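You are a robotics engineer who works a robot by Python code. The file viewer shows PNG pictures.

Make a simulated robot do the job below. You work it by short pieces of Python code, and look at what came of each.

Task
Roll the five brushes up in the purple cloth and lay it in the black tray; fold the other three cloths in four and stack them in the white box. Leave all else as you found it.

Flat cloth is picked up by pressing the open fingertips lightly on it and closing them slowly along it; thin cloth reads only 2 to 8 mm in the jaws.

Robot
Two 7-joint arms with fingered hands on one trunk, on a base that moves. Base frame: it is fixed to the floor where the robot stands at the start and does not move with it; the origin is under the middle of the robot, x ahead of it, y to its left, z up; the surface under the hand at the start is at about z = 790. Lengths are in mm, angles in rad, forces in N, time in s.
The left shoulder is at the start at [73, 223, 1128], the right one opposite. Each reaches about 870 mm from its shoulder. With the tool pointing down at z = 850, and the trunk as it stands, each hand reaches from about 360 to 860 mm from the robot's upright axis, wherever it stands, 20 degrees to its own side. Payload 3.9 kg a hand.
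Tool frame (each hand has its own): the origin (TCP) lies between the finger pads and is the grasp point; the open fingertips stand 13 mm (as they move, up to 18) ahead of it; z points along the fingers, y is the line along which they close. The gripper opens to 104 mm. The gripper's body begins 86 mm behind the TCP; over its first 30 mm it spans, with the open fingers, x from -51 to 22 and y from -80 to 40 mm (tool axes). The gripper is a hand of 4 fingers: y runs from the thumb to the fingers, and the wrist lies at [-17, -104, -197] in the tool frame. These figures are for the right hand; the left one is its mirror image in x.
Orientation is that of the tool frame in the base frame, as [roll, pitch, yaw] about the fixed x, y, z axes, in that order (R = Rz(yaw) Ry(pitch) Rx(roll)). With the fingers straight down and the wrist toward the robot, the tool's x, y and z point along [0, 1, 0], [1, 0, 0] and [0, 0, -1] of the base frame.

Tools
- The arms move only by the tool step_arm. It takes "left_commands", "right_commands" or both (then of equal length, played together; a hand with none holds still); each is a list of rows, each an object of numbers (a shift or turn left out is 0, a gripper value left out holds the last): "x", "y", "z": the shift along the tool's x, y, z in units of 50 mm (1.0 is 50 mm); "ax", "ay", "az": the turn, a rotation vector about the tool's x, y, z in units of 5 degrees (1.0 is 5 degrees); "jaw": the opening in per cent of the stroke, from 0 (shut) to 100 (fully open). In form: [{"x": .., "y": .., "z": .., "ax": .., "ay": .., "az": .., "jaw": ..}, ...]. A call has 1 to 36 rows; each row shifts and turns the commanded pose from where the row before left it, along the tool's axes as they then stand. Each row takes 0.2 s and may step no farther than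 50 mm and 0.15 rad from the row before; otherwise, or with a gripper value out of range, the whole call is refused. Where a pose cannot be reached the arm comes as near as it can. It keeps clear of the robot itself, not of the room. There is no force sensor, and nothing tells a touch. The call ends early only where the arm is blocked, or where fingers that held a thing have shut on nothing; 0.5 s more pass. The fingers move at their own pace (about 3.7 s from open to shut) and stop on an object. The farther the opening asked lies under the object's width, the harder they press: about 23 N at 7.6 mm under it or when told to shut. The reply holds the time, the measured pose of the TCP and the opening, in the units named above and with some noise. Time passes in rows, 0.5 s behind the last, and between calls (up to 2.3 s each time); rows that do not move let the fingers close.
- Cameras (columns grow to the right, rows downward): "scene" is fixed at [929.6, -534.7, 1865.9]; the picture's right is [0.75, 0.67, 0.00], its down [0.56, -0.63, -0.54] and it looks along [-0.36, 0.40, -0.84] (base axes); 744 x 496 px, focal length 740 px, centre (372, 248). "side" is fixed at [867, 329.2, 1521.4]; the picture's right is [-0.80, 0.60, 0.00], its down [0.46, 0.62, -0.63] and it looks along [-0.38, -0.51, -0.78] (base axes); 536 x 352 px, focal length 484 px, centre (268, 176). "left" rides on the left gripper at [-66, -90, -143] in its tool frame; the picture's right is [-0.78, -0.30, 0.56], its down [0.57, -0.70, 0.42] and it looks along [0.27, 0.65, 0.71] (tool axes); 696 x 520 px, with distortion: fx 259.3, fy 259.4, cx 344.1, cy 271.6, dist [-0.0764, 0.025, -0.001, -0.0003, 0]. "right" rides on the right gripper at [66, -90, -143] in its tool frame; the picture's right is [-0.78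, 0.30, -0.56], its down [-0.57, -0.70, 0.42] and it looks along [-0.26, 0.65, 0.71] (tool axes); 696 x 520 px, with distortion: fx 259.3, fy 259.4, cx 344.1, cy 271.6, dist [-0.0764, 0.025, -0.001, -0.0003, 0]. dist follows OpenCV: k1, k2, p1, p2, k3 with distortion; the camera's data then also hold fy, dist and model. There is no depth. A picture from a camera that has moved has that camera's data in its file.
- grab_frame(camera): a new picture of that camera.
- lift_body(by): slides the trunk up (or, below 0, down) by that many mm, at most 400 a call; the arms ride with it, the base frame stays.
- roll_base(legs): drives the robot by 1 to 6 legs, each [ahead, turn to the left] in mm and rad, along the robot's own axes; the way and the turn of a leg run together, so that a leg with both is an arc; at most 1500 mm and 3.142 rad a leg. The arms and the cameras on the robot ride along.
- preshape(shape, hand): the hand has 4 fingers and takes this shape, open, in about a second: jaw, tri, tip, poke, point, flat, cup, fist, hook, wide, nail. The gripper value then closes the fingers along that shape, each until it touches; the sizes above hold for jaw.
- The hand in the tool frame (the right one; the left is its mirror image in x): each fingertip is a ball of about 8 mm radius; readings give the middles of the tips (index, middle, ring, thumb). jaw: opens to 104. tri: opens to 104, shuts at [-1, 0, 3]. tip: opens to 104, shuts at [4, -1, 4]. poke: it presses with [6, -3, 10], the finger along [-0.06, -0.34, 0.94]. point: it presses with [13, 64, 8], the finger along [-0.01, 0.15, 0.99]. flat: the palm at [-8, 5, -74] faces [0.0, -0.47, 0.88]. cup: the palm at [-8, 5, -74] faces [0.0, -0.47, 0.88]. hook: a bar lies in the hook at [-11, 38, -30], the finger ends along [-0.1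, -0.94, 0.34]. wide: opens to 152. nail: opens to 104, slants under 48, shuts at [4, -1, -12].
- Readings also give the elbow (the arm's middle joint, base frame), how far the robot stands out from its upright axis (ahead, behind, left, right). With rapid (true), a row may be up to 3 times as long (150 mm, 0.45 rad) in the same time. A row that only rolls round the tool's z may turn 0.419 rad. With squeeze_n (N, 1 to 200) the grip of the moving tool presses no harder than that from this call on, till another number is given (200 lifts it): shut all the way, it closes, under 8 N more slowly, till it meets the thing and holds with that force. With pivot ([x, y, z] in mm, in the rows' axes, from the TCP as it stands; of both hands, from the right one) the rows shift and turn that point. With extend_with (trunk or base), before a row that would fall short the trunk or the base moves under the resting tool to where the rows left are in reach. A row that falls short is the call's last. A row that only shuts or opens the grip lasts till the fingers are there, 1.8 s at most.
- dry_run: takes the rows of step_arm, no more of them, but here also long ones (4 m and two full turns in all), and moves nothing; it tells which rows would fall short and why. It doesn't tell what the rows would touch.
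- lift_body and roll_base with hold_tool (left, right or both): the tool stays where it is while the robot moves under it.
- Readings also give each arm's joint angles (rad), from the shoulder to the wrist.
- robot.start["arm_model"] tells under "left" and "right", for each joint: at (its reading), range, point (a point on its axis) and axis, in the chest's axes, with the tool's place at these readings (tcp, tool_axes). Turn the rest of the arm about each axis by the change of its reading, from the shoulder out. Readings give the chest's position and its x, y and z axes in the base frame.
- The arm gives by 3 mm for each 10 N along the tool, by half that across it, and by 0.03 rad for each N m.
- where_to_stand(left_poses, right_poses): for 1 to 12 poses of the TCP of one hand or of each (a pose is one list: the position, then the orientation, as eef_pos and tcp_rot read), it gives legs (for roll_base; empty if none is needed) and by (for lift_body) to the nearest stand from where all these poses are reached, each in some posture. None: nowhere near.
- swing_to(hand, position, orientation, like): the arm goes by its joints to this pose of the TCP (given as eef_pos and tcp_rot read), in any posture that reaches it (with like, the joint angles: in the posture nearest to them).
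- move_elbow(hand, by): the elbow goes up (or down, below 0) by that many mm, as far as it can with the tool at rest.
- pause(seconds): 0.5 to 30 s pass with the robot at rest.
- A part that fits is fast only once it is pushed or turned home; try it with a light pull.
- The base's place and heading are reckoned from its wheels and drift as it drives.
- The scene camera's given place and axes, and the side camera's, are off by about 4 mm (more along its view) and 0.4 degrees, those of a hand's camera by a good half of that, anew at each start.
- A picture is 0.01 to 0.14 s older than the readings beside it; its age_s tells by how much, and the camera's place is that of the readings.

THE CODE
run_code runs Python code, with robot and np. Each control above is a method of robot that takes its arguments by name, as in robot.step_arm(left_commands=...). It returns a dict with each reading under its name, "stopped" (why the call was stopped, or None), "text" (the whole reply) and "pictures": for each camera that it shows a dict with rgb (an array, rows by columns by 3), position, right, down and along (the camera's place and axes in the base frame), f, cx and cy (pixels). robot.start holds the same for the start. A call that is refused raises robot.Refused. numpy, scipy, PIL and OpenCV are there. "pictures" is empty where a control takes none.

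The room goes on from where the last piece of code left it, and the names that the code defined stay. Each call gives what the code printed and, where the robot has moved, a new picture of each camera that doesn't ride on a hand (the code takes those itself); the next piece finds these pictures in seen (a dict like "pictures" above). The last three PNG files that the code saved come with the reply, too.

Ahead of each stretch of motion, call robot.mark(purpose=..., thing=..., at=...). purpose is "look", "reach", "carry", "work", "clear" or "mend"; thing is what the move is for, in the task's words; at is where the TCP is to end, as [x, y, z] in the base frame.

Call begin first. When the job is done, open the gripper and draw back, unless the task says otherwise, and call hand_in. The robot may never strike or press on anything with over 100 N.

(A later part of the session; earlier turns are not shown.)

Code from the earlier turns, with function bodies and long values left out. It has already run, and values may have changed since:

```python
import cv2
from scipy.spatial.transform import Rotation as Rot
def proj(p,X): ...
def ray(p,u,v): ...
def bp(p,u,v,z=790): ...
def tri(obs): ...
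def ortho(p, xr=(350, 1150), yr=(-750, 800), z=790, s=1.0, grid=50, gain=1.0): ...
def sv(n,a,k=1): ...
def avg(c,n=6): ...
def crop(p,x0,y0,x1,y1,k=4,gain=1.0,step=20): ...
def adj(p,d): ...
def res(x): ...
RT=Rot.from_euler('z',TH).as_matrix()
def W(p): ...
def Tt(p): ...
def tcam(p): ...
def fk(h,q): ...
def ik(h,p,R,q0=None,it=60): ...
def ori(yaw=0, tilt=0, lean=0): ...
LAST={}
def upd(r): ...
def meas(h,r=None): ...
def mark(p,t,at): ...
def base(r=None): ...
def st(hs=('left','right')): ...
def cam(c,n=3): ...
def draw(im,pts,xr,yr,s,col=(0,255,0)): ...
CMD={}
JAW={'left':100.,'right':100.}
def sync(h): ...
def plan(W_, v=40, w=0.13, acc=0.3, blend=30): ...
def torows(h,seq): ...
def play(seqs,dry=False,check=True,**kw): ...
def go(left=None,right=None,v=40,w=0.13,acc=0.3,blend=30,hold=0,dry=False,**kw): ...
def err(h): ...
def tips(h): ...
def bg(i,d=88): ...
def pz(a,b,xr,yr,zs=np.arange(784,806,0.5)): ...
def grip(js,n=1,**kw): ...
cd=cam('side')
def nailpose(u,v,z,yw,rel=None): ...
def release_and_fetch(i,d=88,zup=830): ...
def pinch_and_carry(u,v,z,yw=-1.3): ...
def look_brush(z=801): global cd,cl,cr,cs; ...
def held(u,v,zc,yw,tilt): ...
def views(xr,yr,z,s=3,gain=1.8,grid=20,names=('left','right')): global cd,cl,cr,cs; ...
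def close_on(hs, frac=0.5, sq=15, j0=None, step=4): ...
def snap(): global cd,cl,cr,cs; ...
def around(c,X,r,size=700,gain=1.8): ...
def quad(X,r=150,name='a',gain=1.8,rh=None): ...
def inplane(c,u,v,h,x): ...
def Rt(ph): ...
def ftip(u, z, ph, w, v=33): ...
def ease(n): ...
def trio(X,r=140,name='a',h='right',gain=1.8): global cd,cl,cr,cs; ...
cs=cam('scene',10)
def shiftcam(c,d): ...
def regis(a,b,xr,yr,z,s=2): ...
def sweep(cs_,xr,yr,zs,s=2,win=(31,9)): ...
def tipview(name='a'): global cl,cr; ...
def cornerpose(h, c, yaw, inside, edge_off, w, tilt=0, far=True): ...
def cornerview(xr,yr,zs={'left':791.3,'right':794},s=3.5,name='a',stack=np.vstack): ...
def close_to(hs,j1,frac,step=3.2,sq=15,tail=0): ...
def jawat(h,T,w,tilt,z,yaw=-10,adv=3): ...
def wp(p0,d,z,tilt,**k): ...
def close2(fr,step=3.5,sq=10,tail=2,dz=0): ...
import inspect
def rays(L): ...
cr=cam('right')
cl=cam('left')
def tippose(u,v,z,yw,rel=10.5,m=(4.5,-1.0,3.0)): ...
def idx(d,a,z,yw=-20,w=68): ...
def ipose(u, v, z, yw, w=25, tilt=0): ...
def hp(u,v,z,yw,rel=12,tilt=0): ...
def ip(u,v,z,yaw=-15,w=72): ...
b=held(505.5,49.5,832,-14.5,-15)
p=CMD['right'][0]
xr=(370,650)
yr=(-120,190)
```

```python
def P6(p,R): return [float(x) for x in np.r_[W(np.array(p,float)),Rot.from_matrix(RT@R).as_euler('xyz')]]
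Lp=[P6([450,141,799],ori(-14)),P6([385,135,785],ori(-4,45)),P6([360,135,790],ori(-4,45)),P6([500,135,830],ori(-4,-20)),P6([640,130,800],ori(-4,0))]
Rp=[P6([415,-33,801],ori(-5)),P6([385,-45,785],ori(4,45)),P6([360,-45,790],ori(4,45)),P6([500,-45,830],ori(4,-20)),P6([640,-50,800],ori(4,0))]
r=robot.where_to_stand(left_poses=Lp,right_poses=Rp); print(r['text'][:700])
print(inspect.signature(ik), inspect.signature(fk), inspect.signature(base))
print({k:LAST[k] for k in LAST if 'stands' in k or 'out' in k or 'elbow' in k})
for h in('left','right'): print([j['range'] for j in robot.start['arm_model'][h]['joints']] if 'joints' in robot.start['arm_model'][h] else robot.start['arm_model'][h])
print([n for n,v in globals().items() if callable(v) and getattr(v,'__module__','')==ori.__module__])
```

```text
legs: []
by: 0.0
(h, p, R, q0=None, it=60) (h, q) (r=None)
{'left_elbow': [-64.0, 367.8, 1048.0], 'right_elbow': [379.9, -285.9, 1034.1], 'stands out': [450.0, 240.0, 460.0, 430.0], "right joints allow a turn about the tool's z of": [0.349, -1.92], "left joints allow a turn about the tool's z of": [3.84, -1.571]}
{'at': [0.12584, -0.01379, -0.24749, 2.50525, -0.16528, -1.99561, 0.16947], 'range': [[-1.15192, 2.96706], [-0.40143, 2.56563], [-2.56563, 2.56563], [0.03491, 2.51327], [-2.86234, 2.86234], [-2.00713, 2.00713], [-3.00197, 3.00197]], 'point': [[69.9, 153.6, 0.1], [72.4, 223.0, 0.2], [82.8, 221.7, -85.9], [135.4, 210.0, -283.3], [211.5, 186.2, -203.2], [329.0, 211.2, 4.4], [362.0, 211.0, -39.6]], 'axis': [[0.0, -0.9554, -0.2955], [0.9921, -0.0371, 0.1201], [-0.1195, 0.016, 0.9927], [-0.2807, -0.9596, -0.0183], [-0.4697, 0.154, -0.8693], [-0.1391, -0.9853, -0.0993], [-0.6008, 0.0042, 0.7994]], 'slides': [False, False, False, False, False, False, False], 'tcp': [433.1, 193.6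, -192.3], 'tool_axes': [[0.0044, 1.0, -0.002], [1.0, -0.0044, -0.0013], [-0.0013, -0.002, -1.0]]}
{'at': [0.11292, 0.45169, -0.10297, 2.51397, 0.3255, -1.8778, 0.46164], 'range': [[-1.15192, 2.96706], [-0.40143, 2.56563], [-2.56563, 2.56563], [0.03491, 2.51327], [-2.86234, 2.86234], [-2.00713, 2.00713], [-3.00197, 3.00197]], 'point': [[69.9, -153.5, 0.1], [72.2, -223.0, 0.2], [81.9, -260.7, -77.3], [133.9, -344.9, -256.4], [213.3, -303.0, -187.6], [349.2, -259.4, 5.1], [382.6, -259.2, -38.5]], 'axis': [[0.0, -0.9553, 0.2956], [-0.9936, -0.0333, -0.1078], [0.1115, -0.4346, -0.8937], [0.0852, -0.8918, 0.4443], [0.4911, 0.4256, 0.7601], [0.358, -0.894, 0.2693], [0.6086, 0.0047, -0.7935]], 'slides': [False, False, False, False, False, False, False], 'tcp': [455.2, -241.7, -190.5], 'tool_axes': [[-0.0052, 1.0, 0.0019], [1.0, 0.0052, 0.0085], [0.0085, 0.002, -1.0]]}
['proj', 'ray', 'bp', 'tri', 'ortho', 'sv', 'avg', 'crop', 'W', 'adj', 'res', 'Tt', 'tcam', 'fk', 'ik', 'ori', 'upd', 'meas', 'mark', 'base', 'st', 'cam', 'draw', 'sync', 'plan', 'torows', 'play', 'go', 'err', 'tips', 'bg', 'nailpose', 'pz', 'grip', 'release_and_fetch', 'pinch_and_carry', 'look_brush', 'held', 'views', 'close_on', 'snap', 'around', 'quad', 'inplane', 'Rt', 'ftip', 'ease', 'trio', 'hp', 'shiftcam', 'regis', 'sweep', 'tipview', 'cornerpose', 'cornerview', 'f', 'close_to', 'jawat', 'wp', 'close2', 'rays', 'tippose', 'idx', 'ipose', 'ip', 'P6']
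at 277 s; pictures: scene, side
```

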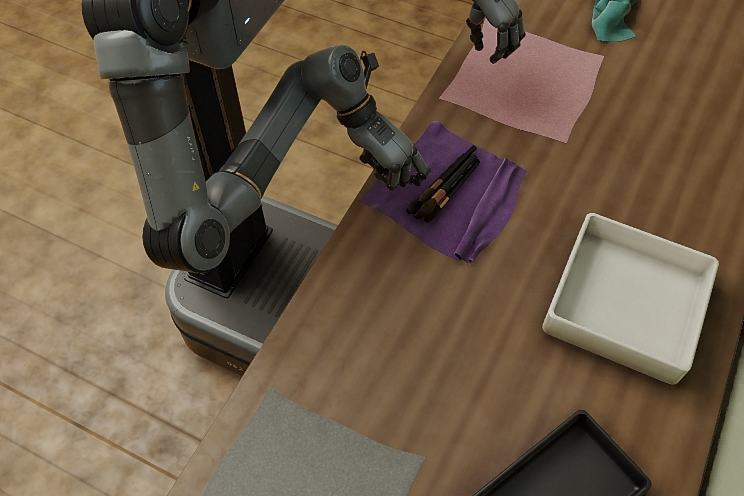

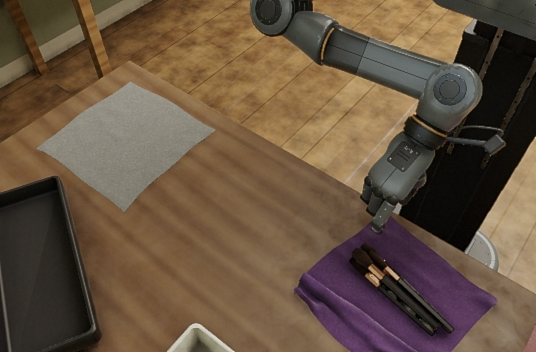

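```python
def dryp(S):
    args={h+'_commands':torows(h,[(np.array(p,float),R,JAW[h]) for p,R in s]) for h,s in S.items()}
    d=robot.dry_run(**args); print(d['text'].split('\n')[0][:900]); return d
d=dryp({'left':[([450,141,830],ori(-14)),([450,141,799],ori(-14)),([395,135,802],ori(-4)),([360,135,800],ori(-4,25)),([370,135,780],ori(-4,45)),([375,135,808],ori(-4,45)),([420,135,875],ori(-4,10)),([490,135,830],ori(-4,-20))],
 'right':[([415,-33,830],ori(-5)),([415,-33,801],ori(-5)),([395,-45,804],ori(4)),([360,-45,800],ori(4,25)),([370,-45,780],ori(4,45)),([375,-45,808],ori(4,45)),([420,-45,875],ori(4,10)),([490,-45,830],ori(4,-20))]})
print(d['text'][:1500]); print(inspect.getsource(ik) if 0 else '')
```

```text
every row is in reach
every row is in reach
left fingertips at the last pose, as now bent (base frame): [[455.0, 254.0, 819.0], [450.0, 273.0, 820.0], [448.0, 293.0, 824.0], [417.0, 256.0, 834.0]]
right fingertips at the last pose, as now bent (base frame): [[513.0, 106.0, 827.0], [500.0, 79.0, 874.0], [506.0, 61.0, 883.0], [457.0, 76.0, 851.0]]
at 277 s; pictures: scene, side
```

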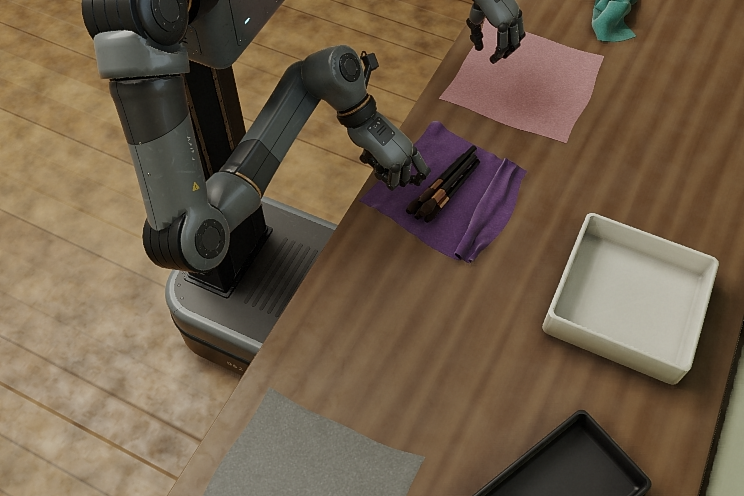

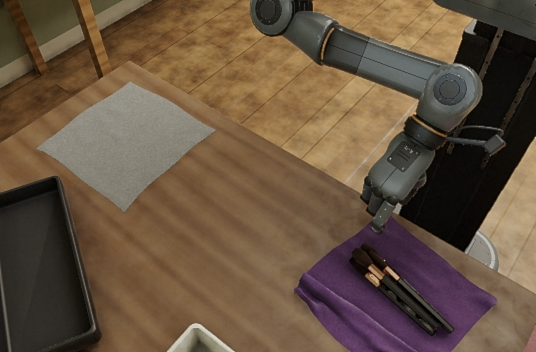

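```python
upd(robot.preshape(shape='jaw',hand='right')); JAW['right']=100
RL=ori(-14,1.3); RR=ori(-5,1.3)
mark('reach','the purple cloth',[413.4,-34.6,801])
go(left=[dict(p=[452,150,856],R=RL,jaw=40),dict(p=[447,136,816],v=10)],right=[dict(p=[416,-35,846],R=RR,jaw=40),dict(p=[413.4,-34.6,819],v=10)],v=24,blend=22,hold=1)
st(); print(tips('left').round(1),tips('right').round(1))
snap(); xr=(360,560);yr=(-100,200)
def marks(c,h,z):
    im=ortho(c,xr,yr,z,2.8,gain=2.2,grid=20)
    for t in tips(h): cv2.circle(im,(int((yr[1]-t[1])*2.8),int((xr[1]-t[0])*2.8)),int(8*2.8),(0,255,0),1)
    return im
sv('a',np.hstack([marks(cl,'left',794),marks(cr,'right',794)]))
```

```text
left [447.  135.9 815.5] rot [  0.   -1.4 -14. ] w 40.0 jaw q [-0.56  0.35 -0.57  2.27 -0.17 -0.96  0.29]
right [413.5 -35.5 818.4] rot [-0.2 -1.4 -5.1] w 42.5 jaw q [ 0.36  0.68 -1.57  2.18 -0.31 -1.62  1.77]
t 281.0 base [ 9.8361e+01 -1.2601e+01  1.9000e-02] chest z 1258.7 stopped None
[[473.1 119.7 812.4]
 [476.8 140.  812.9]
 [482.  160.1 816.2]
 [418.4 143.5 811.6]] [[443.1 -29.  814.9]
 [441.5 -48.7 815.5]
 [440.1 -69.8 818.4]
 [383.3 -32.8 814.3]]
at 281 s; pictures: scene, side, a.png
```

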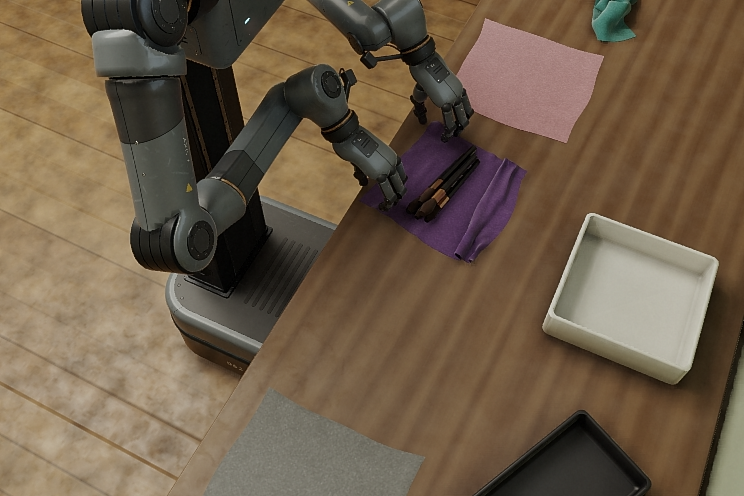

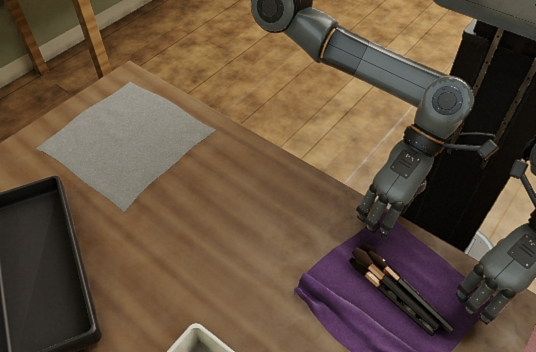

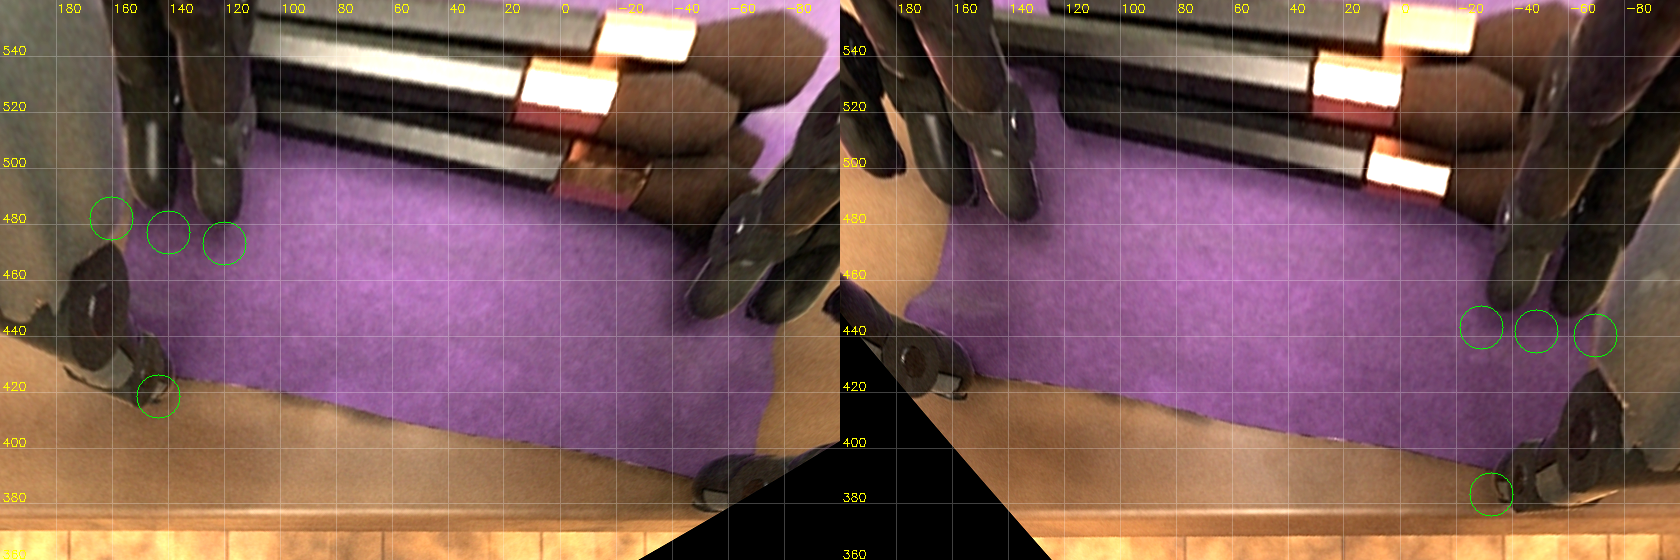

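```python
go(left=[dict(p=[446.5,136,798.9])],right=[dict(p=[413.9,-34.6,801.4])],v=7)
print(err('left'),err('right'))
close2({'left':0.5,'right':0.5},sq=10)
st(); print(tips('left').round(1),tips('right').round(1))
snap(); sv('a',np.hstack([cl['rgb'],cr['rgb']])); quad(np.array([450,50,805]),r=170,name='b',gain=2.2)
```

```text
(array([-0.2,  0.1,  3.9]), array([-0.07, -0.04,  0.03])) (array([-0.6,  0.1,  4.4]), array([ 0.31,  0.27, -0.03]))
left [466.5 130.7 801.4] rot [ -0.   -1.7 -14. ] w 8.1 jaw q [-0.49  0.32 -0.57  2.18 -0.16 -0.95  0.3 ]
right [433.9 -36.5 804.1] rot [ 0.1 -1.5 -5. ] w 10.1 jaw q [ 0.38  0.69 -1.55  2.11 -0.28 -1.54  1.78]
t 285.4 base [ 9.8361e+01 -1.2601e+01  1.9000e-02] chest z 1259.4 stopped None
[[473.2 121.9 798.5]
 [478.7 138.7 800.4]
 [479.1 159.  801.4]
 [459.6 132.4 799.7]] [[442.7 -29.7 802.2]
 [442.4 -48.5 802.5]
 [439.5 -66.9 803.7]
 [427.8 -35.8 803.3]]
at 285 s; pictures: scene, side, a.png, b.png
```

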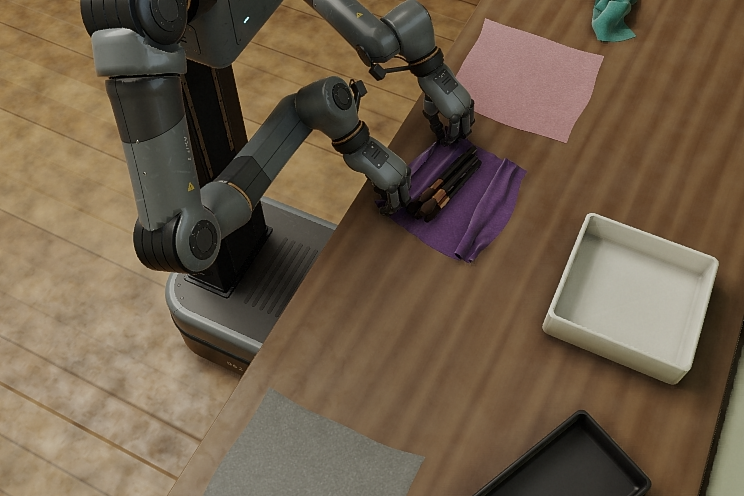

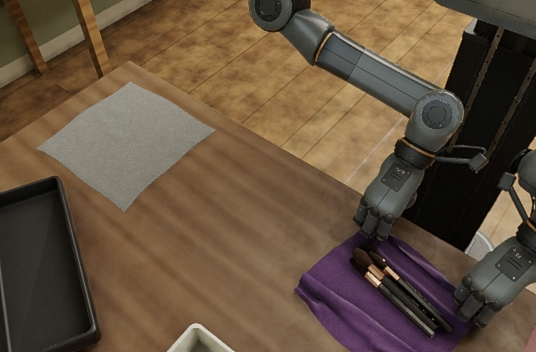

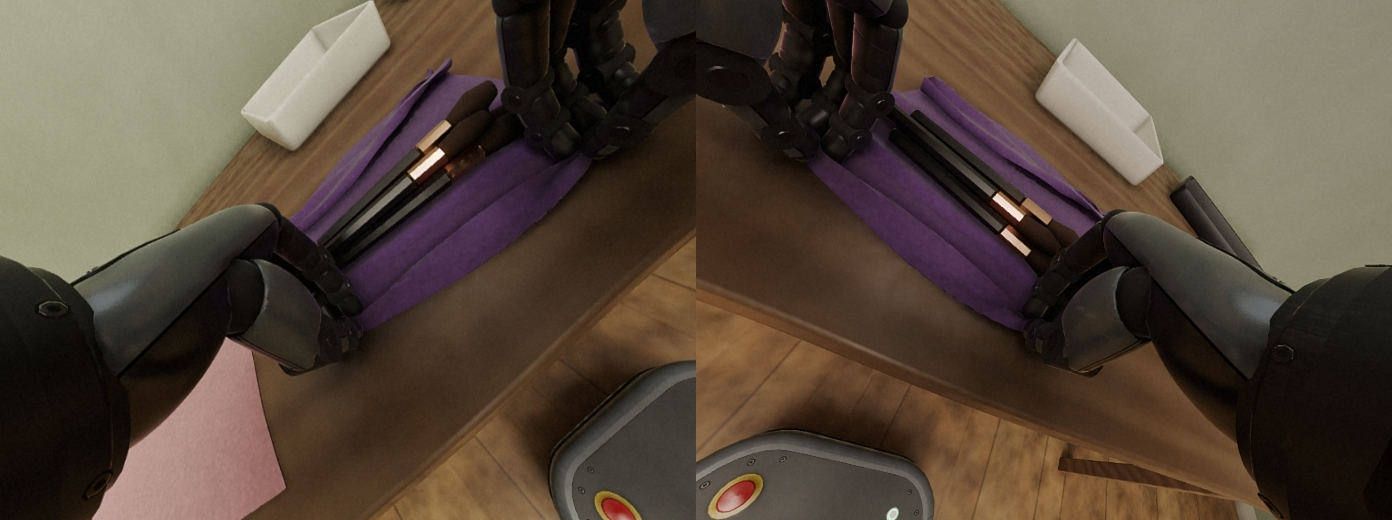

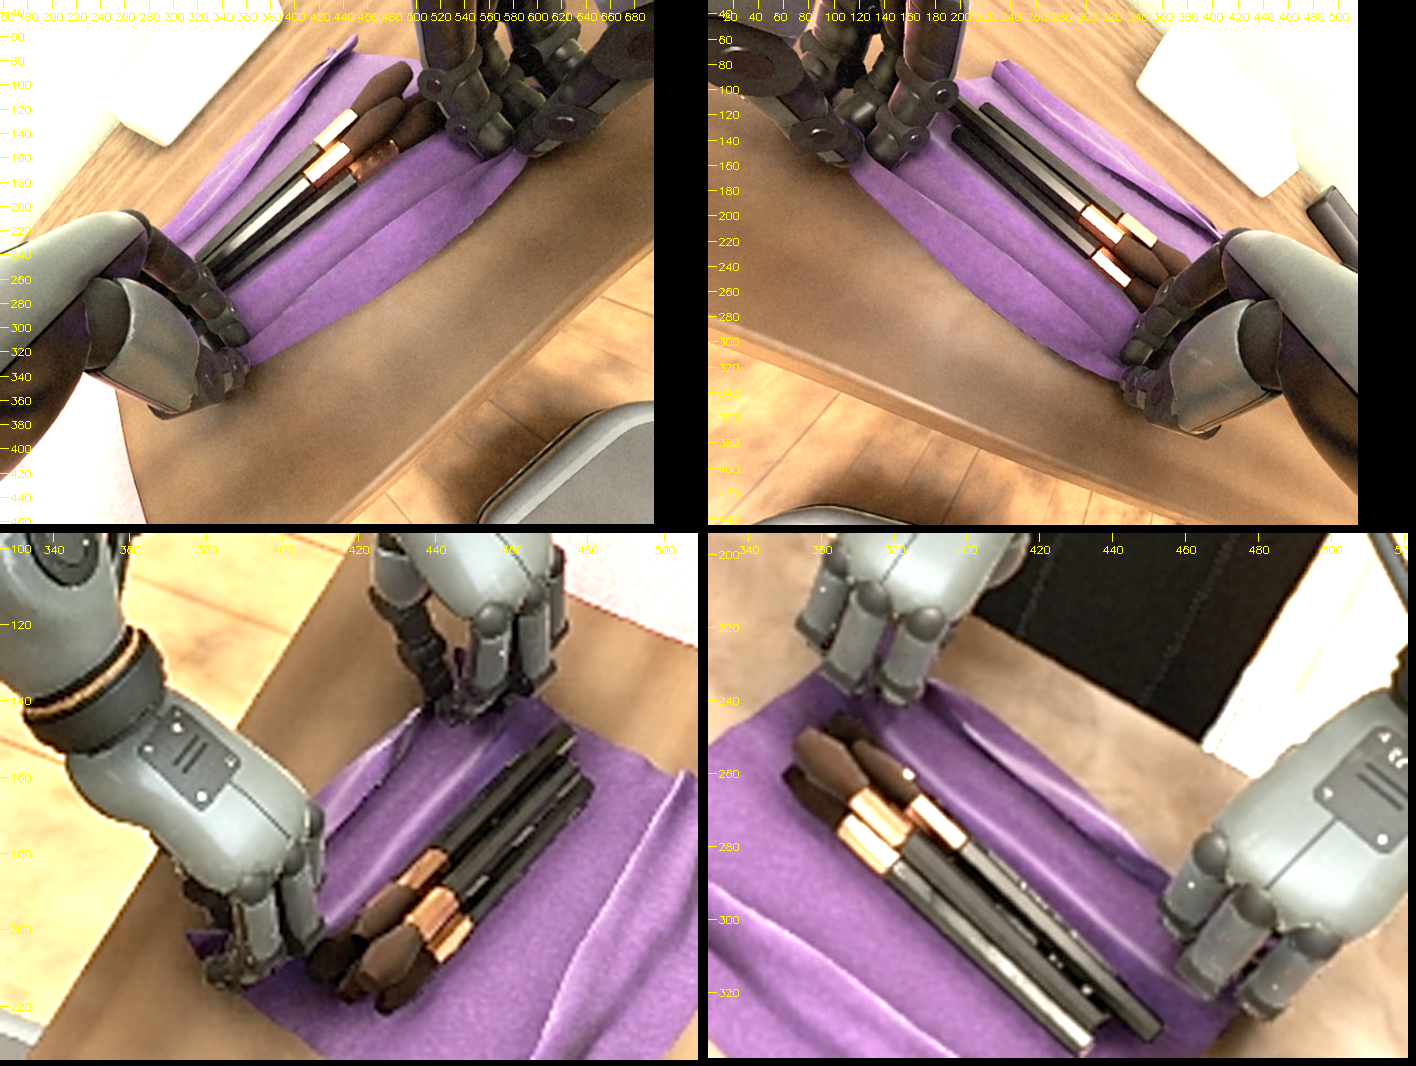

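```python
cl=cam('left',6); cr=cam('right',6); cs=cam('scene',6); cd=cam('side',6)
sv('a',np.hstack([crop(cl,480,70,640,230,5,3.0),crop(cr,60,70,220,230,5,3.0)]))
sv('b',np.hstack([crop(cs,370,125,480,235,7,2.4),crop(cd,365,215,475,325,7,2.4)]))
xr=(390,530);yr=(-100,200)
sv('c',np.vstack([np.hstack([ortho(cl,xr,yr,795,2.8,gain=2.4,grid=20),ortho(cr,xr,yr,795,2.8,gain=2.4,grid=20)]),np.hstack([ortho(cs,xr,yr,795,2.8,gain=2.4,grid=20),ortho(cd,xr,yr,795,2.8,gain=2.4,grid=20)])]))
```

```text
at 285 s; pictures: a.png, b.png, c.png
```

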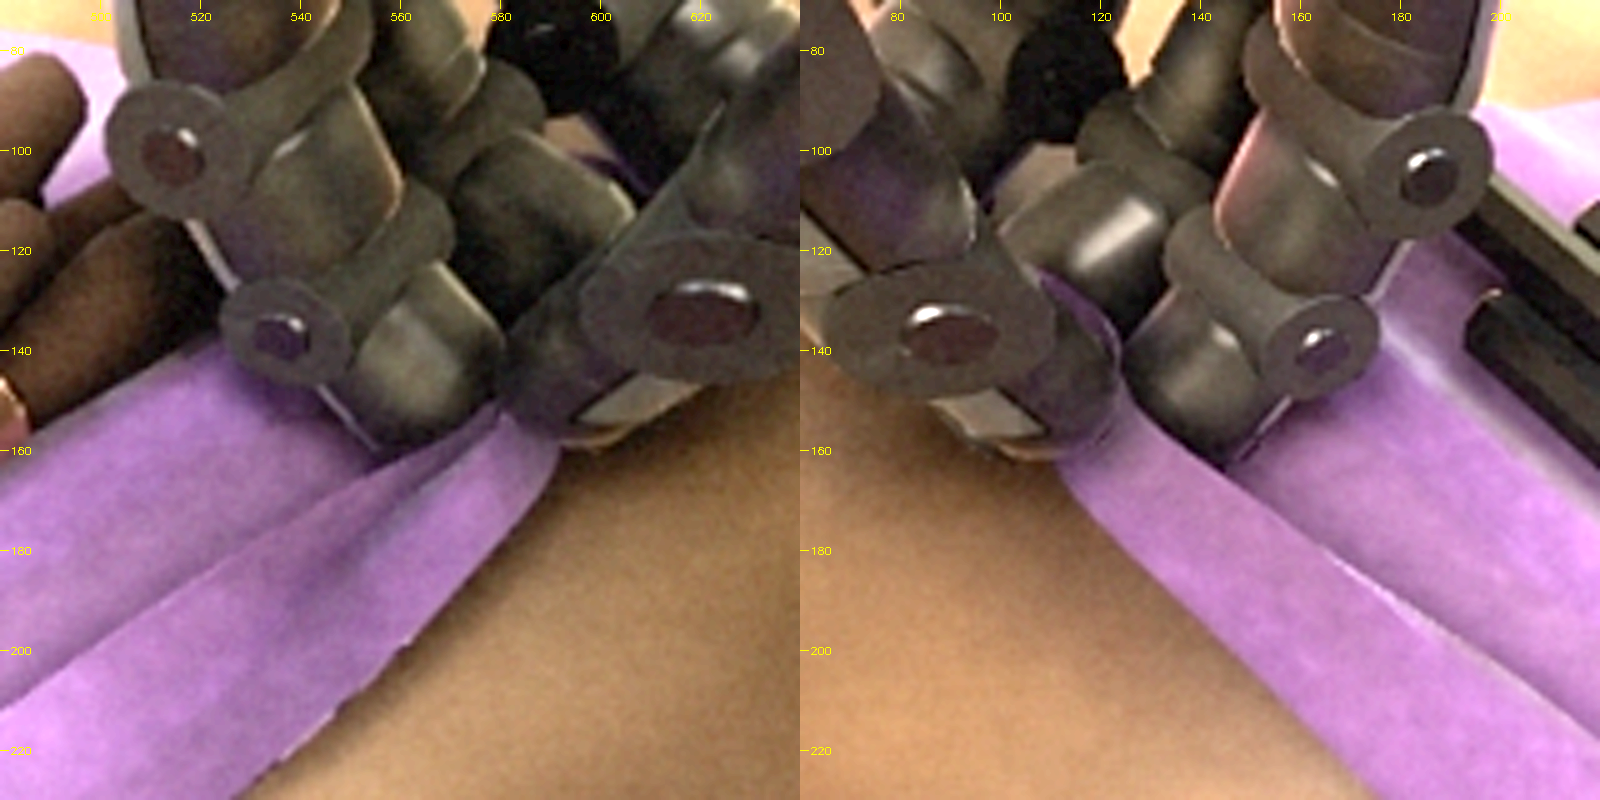

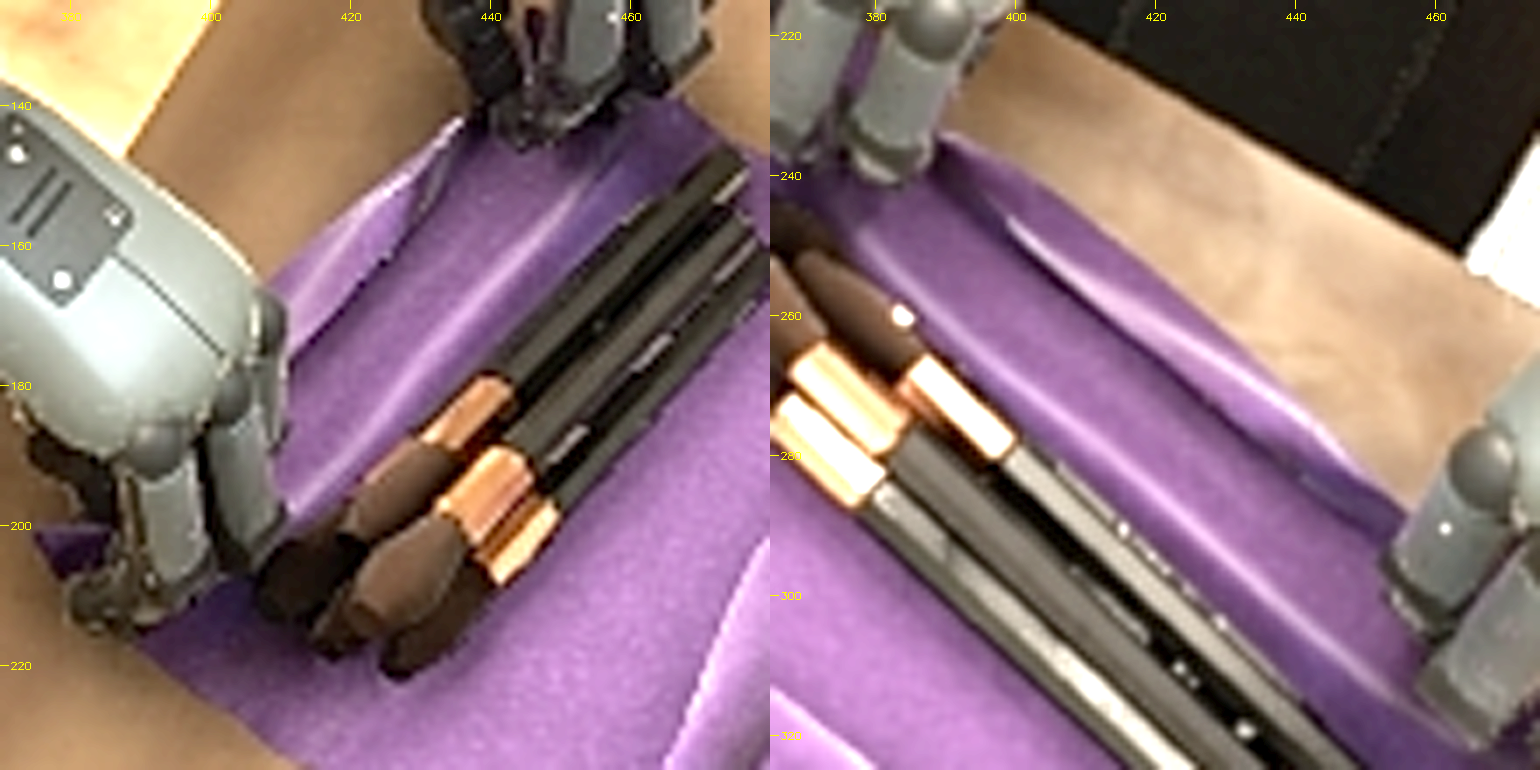

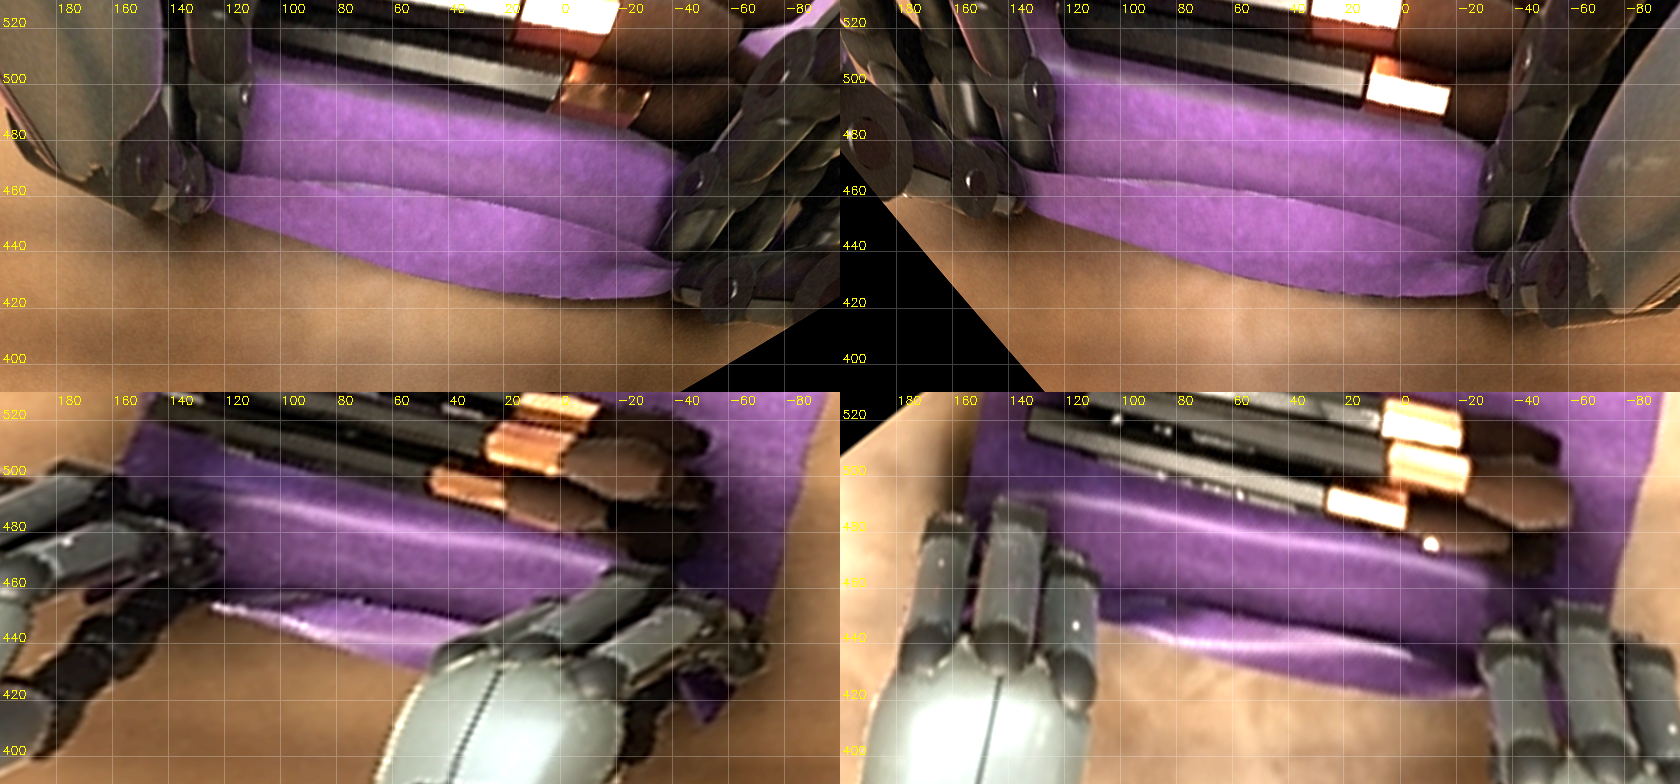

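```python
pl=CMD['left'][0].copy(); pr=CMD['right'][0].copy(); lat=np.array([0.17,0.985,0])
mark('work','the purple cloth',pr+[0,0,42])
go(left=[dict(p=pl+[0,0,42]+2.5*lat)],right=[dict(p=pr+[0,0,42]-2.5*lat)],v=7,hold=2)
st(); print(tips('left').round(1),tips('right').round(1))
cl=cam('left',6); cr=cam('right',6); cs=cam('scene',6); cd=cam('side',6)
sv('a',np.vstack([np.hstack([crop(cl,480,70,640,210,4.5,3.0),crop(cr,60,70,220,210,4.5,3.0)])]))
quad(np.array([460,50,825]),r=150,name='b',gain=2.2)
```

```text
STOPPED stopped in row 9 (right hand): the held thing left the tool; the commanded pose is now the measured one
Traceback (most recent call last):
  File "code87", line 3, in <module>
    go(left=[dict(p=pl+[0,0,42]+2.5*lat)],right=[dict(p=pr+[0,0,42]-2.5*lat)],v=7,hold=2)
    ~~^^^^^^^^^^^^^^^^^^^^^^^^^^^^^^^^^^^^^^^^^^^^^^^^^^^^^^^^^^^^^^^^^^^^^^^^^^^^^^^^^^^
  File "code11", line 67, in go
    return play(s,dry=dry,**kw)
  File "code11", line 61, in play
    raise RuntimeError('stopped')
RuntimeError: stopped
at 288 s; pictures: scene, side
```

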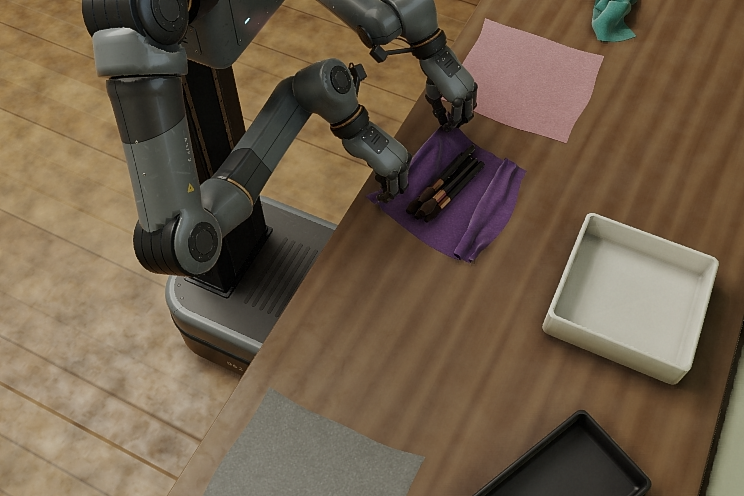

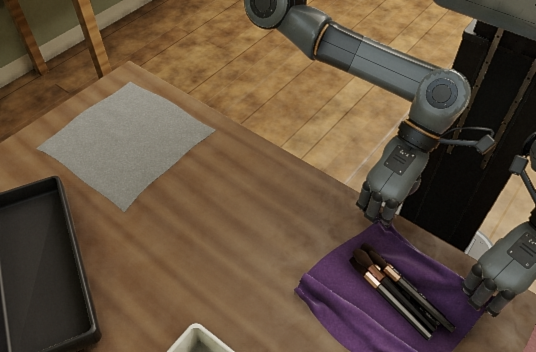

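```python
st(); print(tips('left').round(1),tips('right').round(1))
cl=cam('left',6); cr=cam('right',6); cs=cam('scene',6); cd=cam('side',6)
sv('a',np.hstack([cl['rgb'],cr['rgb']]),1.2)
quad(np.array([460,50,815]),r=160,name='b',gain=2.2)
xr=(370,580);yr=(-100,200)
sv('c',np.vstack([np.hstack([ortho(cl,xr,yr,795,2.6,gain=2.4,grid=20),ortho(cr,xr,yr,795,2.6,gain=2.4,grid=20)]),np.hstack([ortho(cs,xr,yr,795,2.6,gain=2.4,grid=20),ortho(cd,xr,yr,795,2.6,gain=2.4,grid=20)])]))
```

```text
left [466.7 133.3 840.8] rot [ -0.   -1.4 -14. ] w 3.5 jaw q [-0.48  0.34 -0.56  2.3  -0.14 -1.07  0.28]
right [434.1 -39.5 843. ] rot [-0.1 -1.4 -5.1] w 0.0 jaw q [ 0.4   0.71 -1.52  2.24 -0.24 -1.64  1.73]
t 287.3 base [ 9.8361e+01 -1.2601e+01  1.9000e-02] chest z 1258.6 stopped stopped in row 9 (right hand): the held thing left the tool; the commanded pose is now the measured one
[[473.9 123.3 836.7]
 [476.1 142.2 838.1]
 [477.3 161.3 841. ]
 [462.  133.9 839.9]] [[440.1 -32.7 839.4]
 [438.5 -50.8 839. ]
 [434.7 -69.7 843.6]
 [428.4 -39.3 840.4]]
at 288 s; pictures: a.png, b.png, c.png
```

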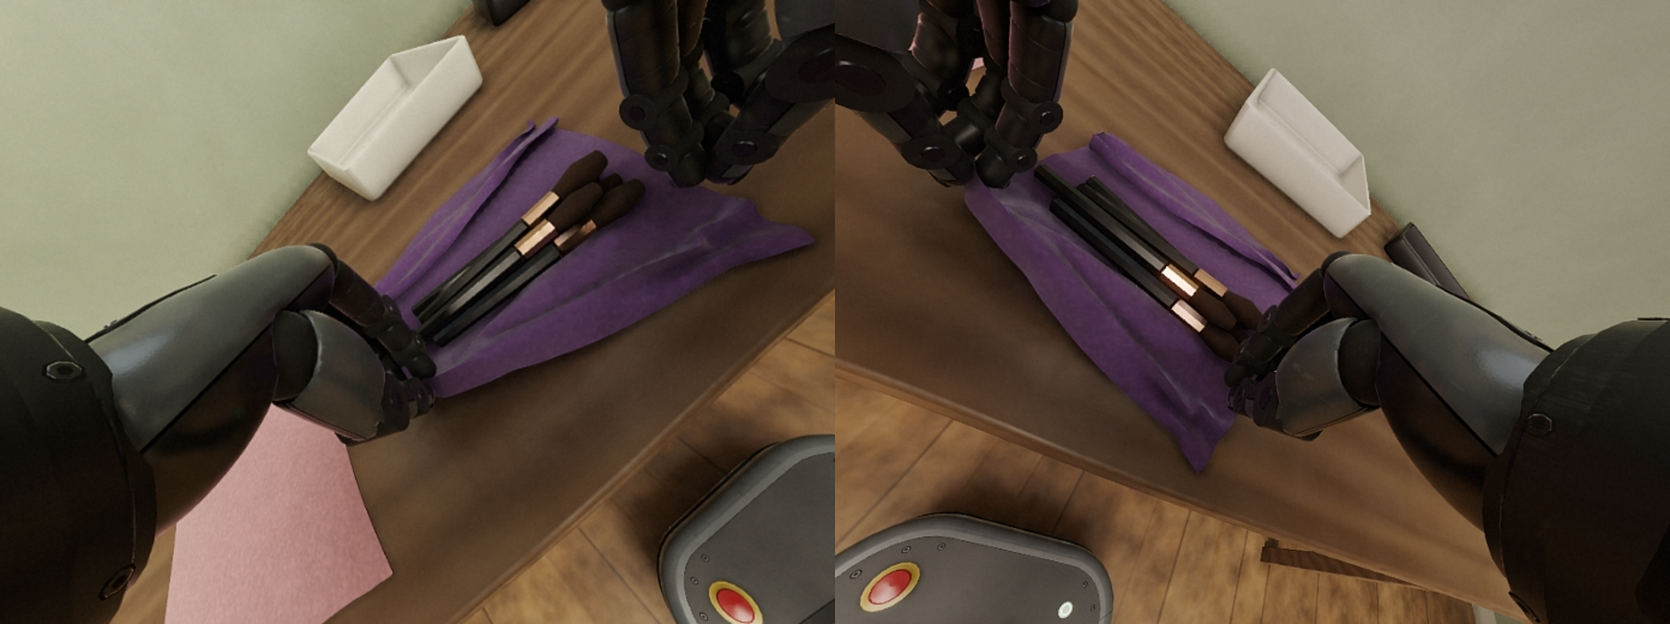

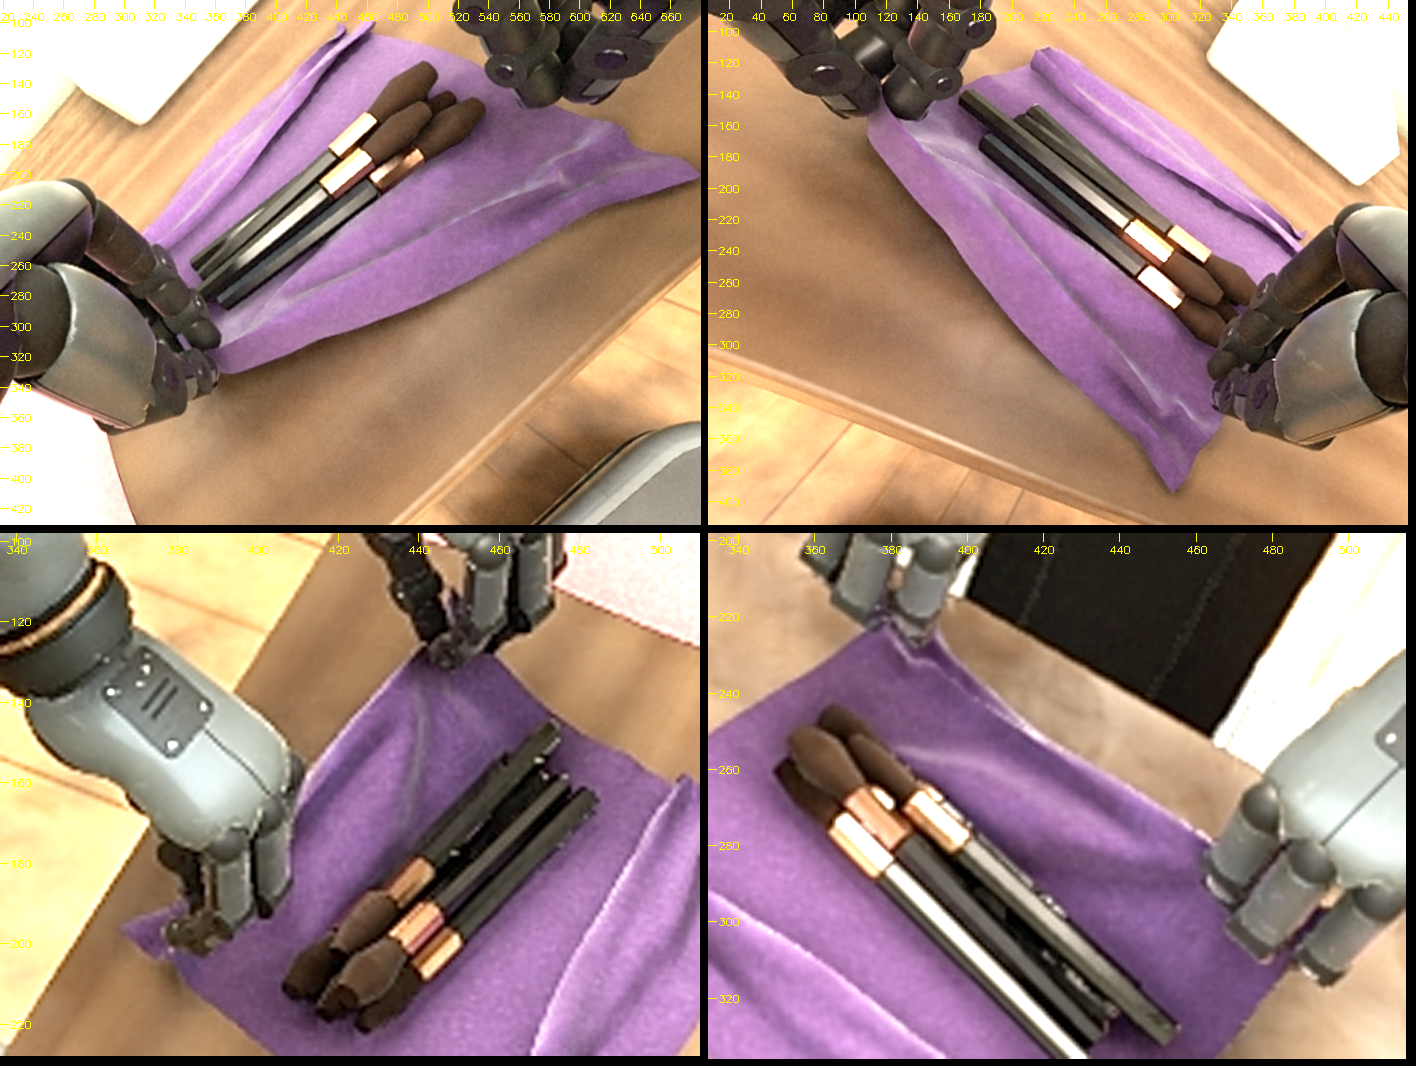

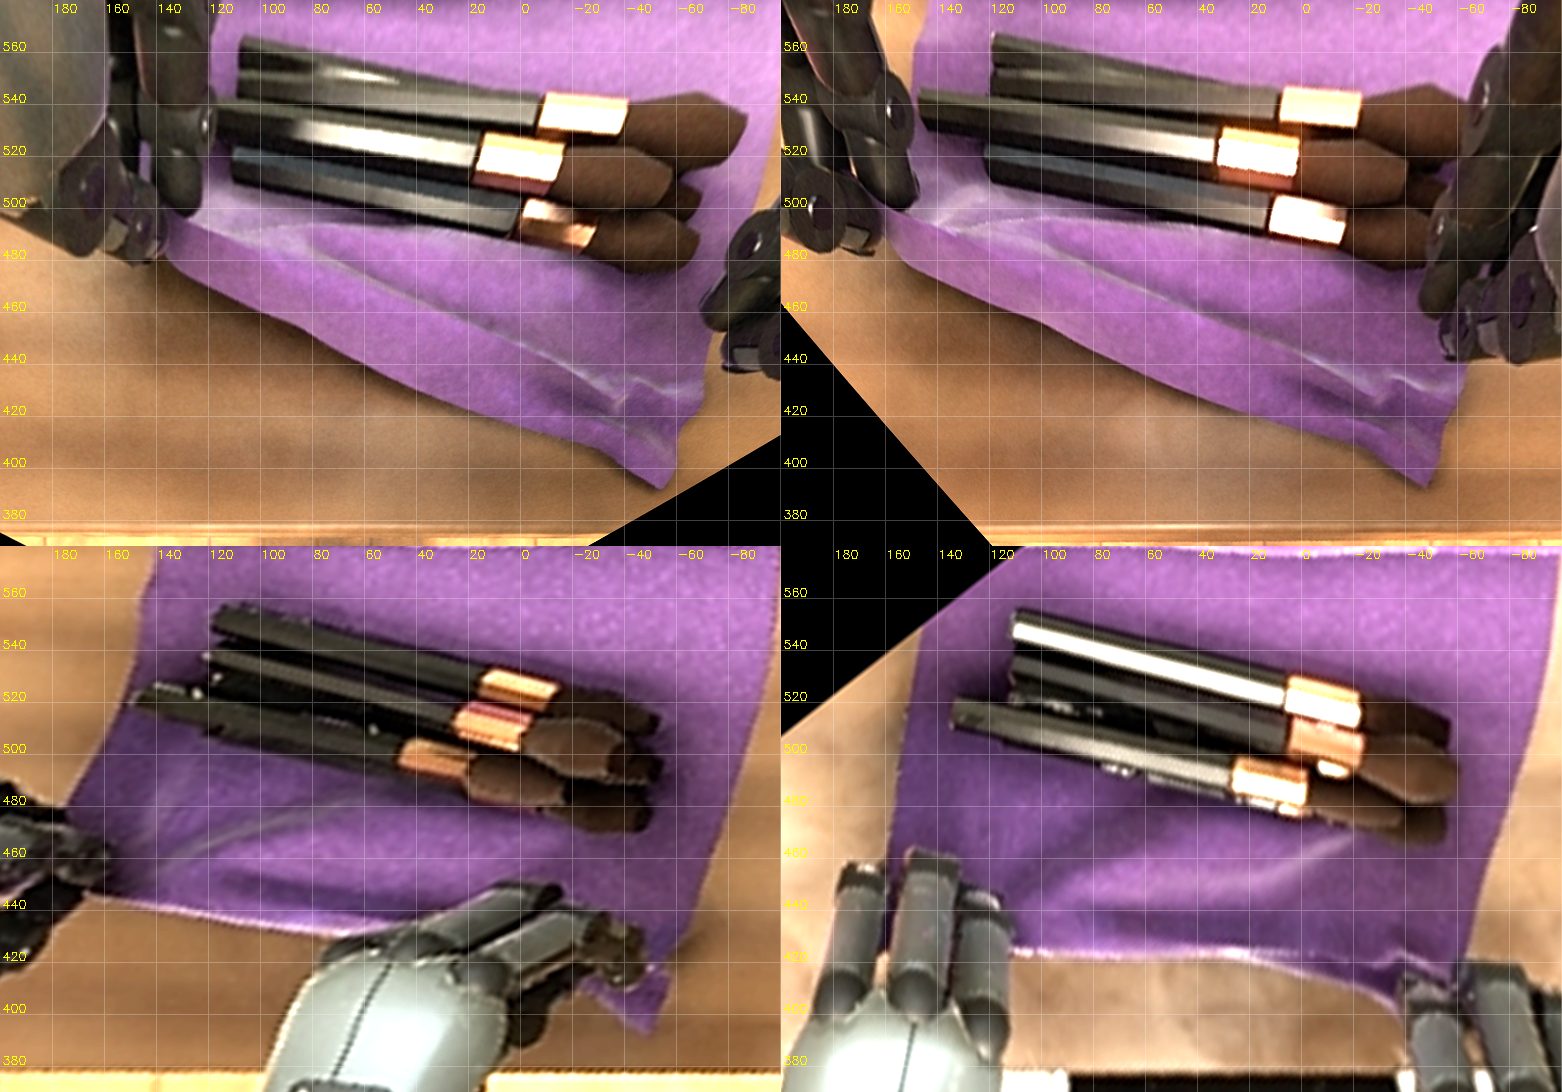

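```python
JAW['left']=0; JAW['right']=0
mark('mend','the purple cloth',[405,-25,830])
go(left=[dict(p=[476,131,851],R=ori(-14,0)),dict(p=[494,128,862],R=ori(-14,-3))],right=[dict(p=[420,-40,846],R=ori(0,10),jaw=45),dict(p=[400,-38,842],R=ori(4,22))],v=6,w=0.06,hold=1,squeeze_n=12)
st(); print(tips('left').round(1),tips('right').round(1))
def look4(X,xr,yr,z=795,r=160,s=2.6,n=4):
    global cl,cr,cs,cd
    cl=cam('left',n); cr=cam('right',n); cs=cam('scene',n); cd=cam('side',n)
    quad(np.array(X),r=r,name='b',gain=2.2)
    sv('c',np.vstack([np.hstack([ortho(cl,xr,yr,z,s,gain=2.4,grid=20),ortho(cr,xr,yr,z,s,gain=2.4,grid=20)]),np.hstack([ortho(cs,xr,yr,z,s,gain=2.4,grid=20),ortho(cd,xr,yr,z,s,gain=2.4,grid=20)])]))
look4([460,50,815],(370,580),(-100,200))
```

```text
left [494.3 127.5 862.1] rot [  0.   3. -14.] w 2.9 jaw q [-0.31  0.3  -0.55  2.28 -0.06 -1.29  0.28]
right [399.8 -37.2 842.2] rot [  0.1 -21.9   3.9] w 46.4 jaw q [ 0.38  0.75 -1.79  2.14 -0.79 -1.59  1.87]
t 289.7 base [ 9.8361e+01 -1.2601e+01  1.9000e-02] chest z 1258.9 stopped None
[[500.2 119.3 857.8]
 [503.4 136.4 858.8]
 [504.9 155.6 862. ]
 [489.4 128.2 861.6]] [[429.7 -25.9 850.1]
 [430.4 -45.7 850.9]
 [431.2 -67.5 854.8]
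 [371.4 -38.5 827.8]]
at 291 s; pictures: scene, side, b.png, c.png
```

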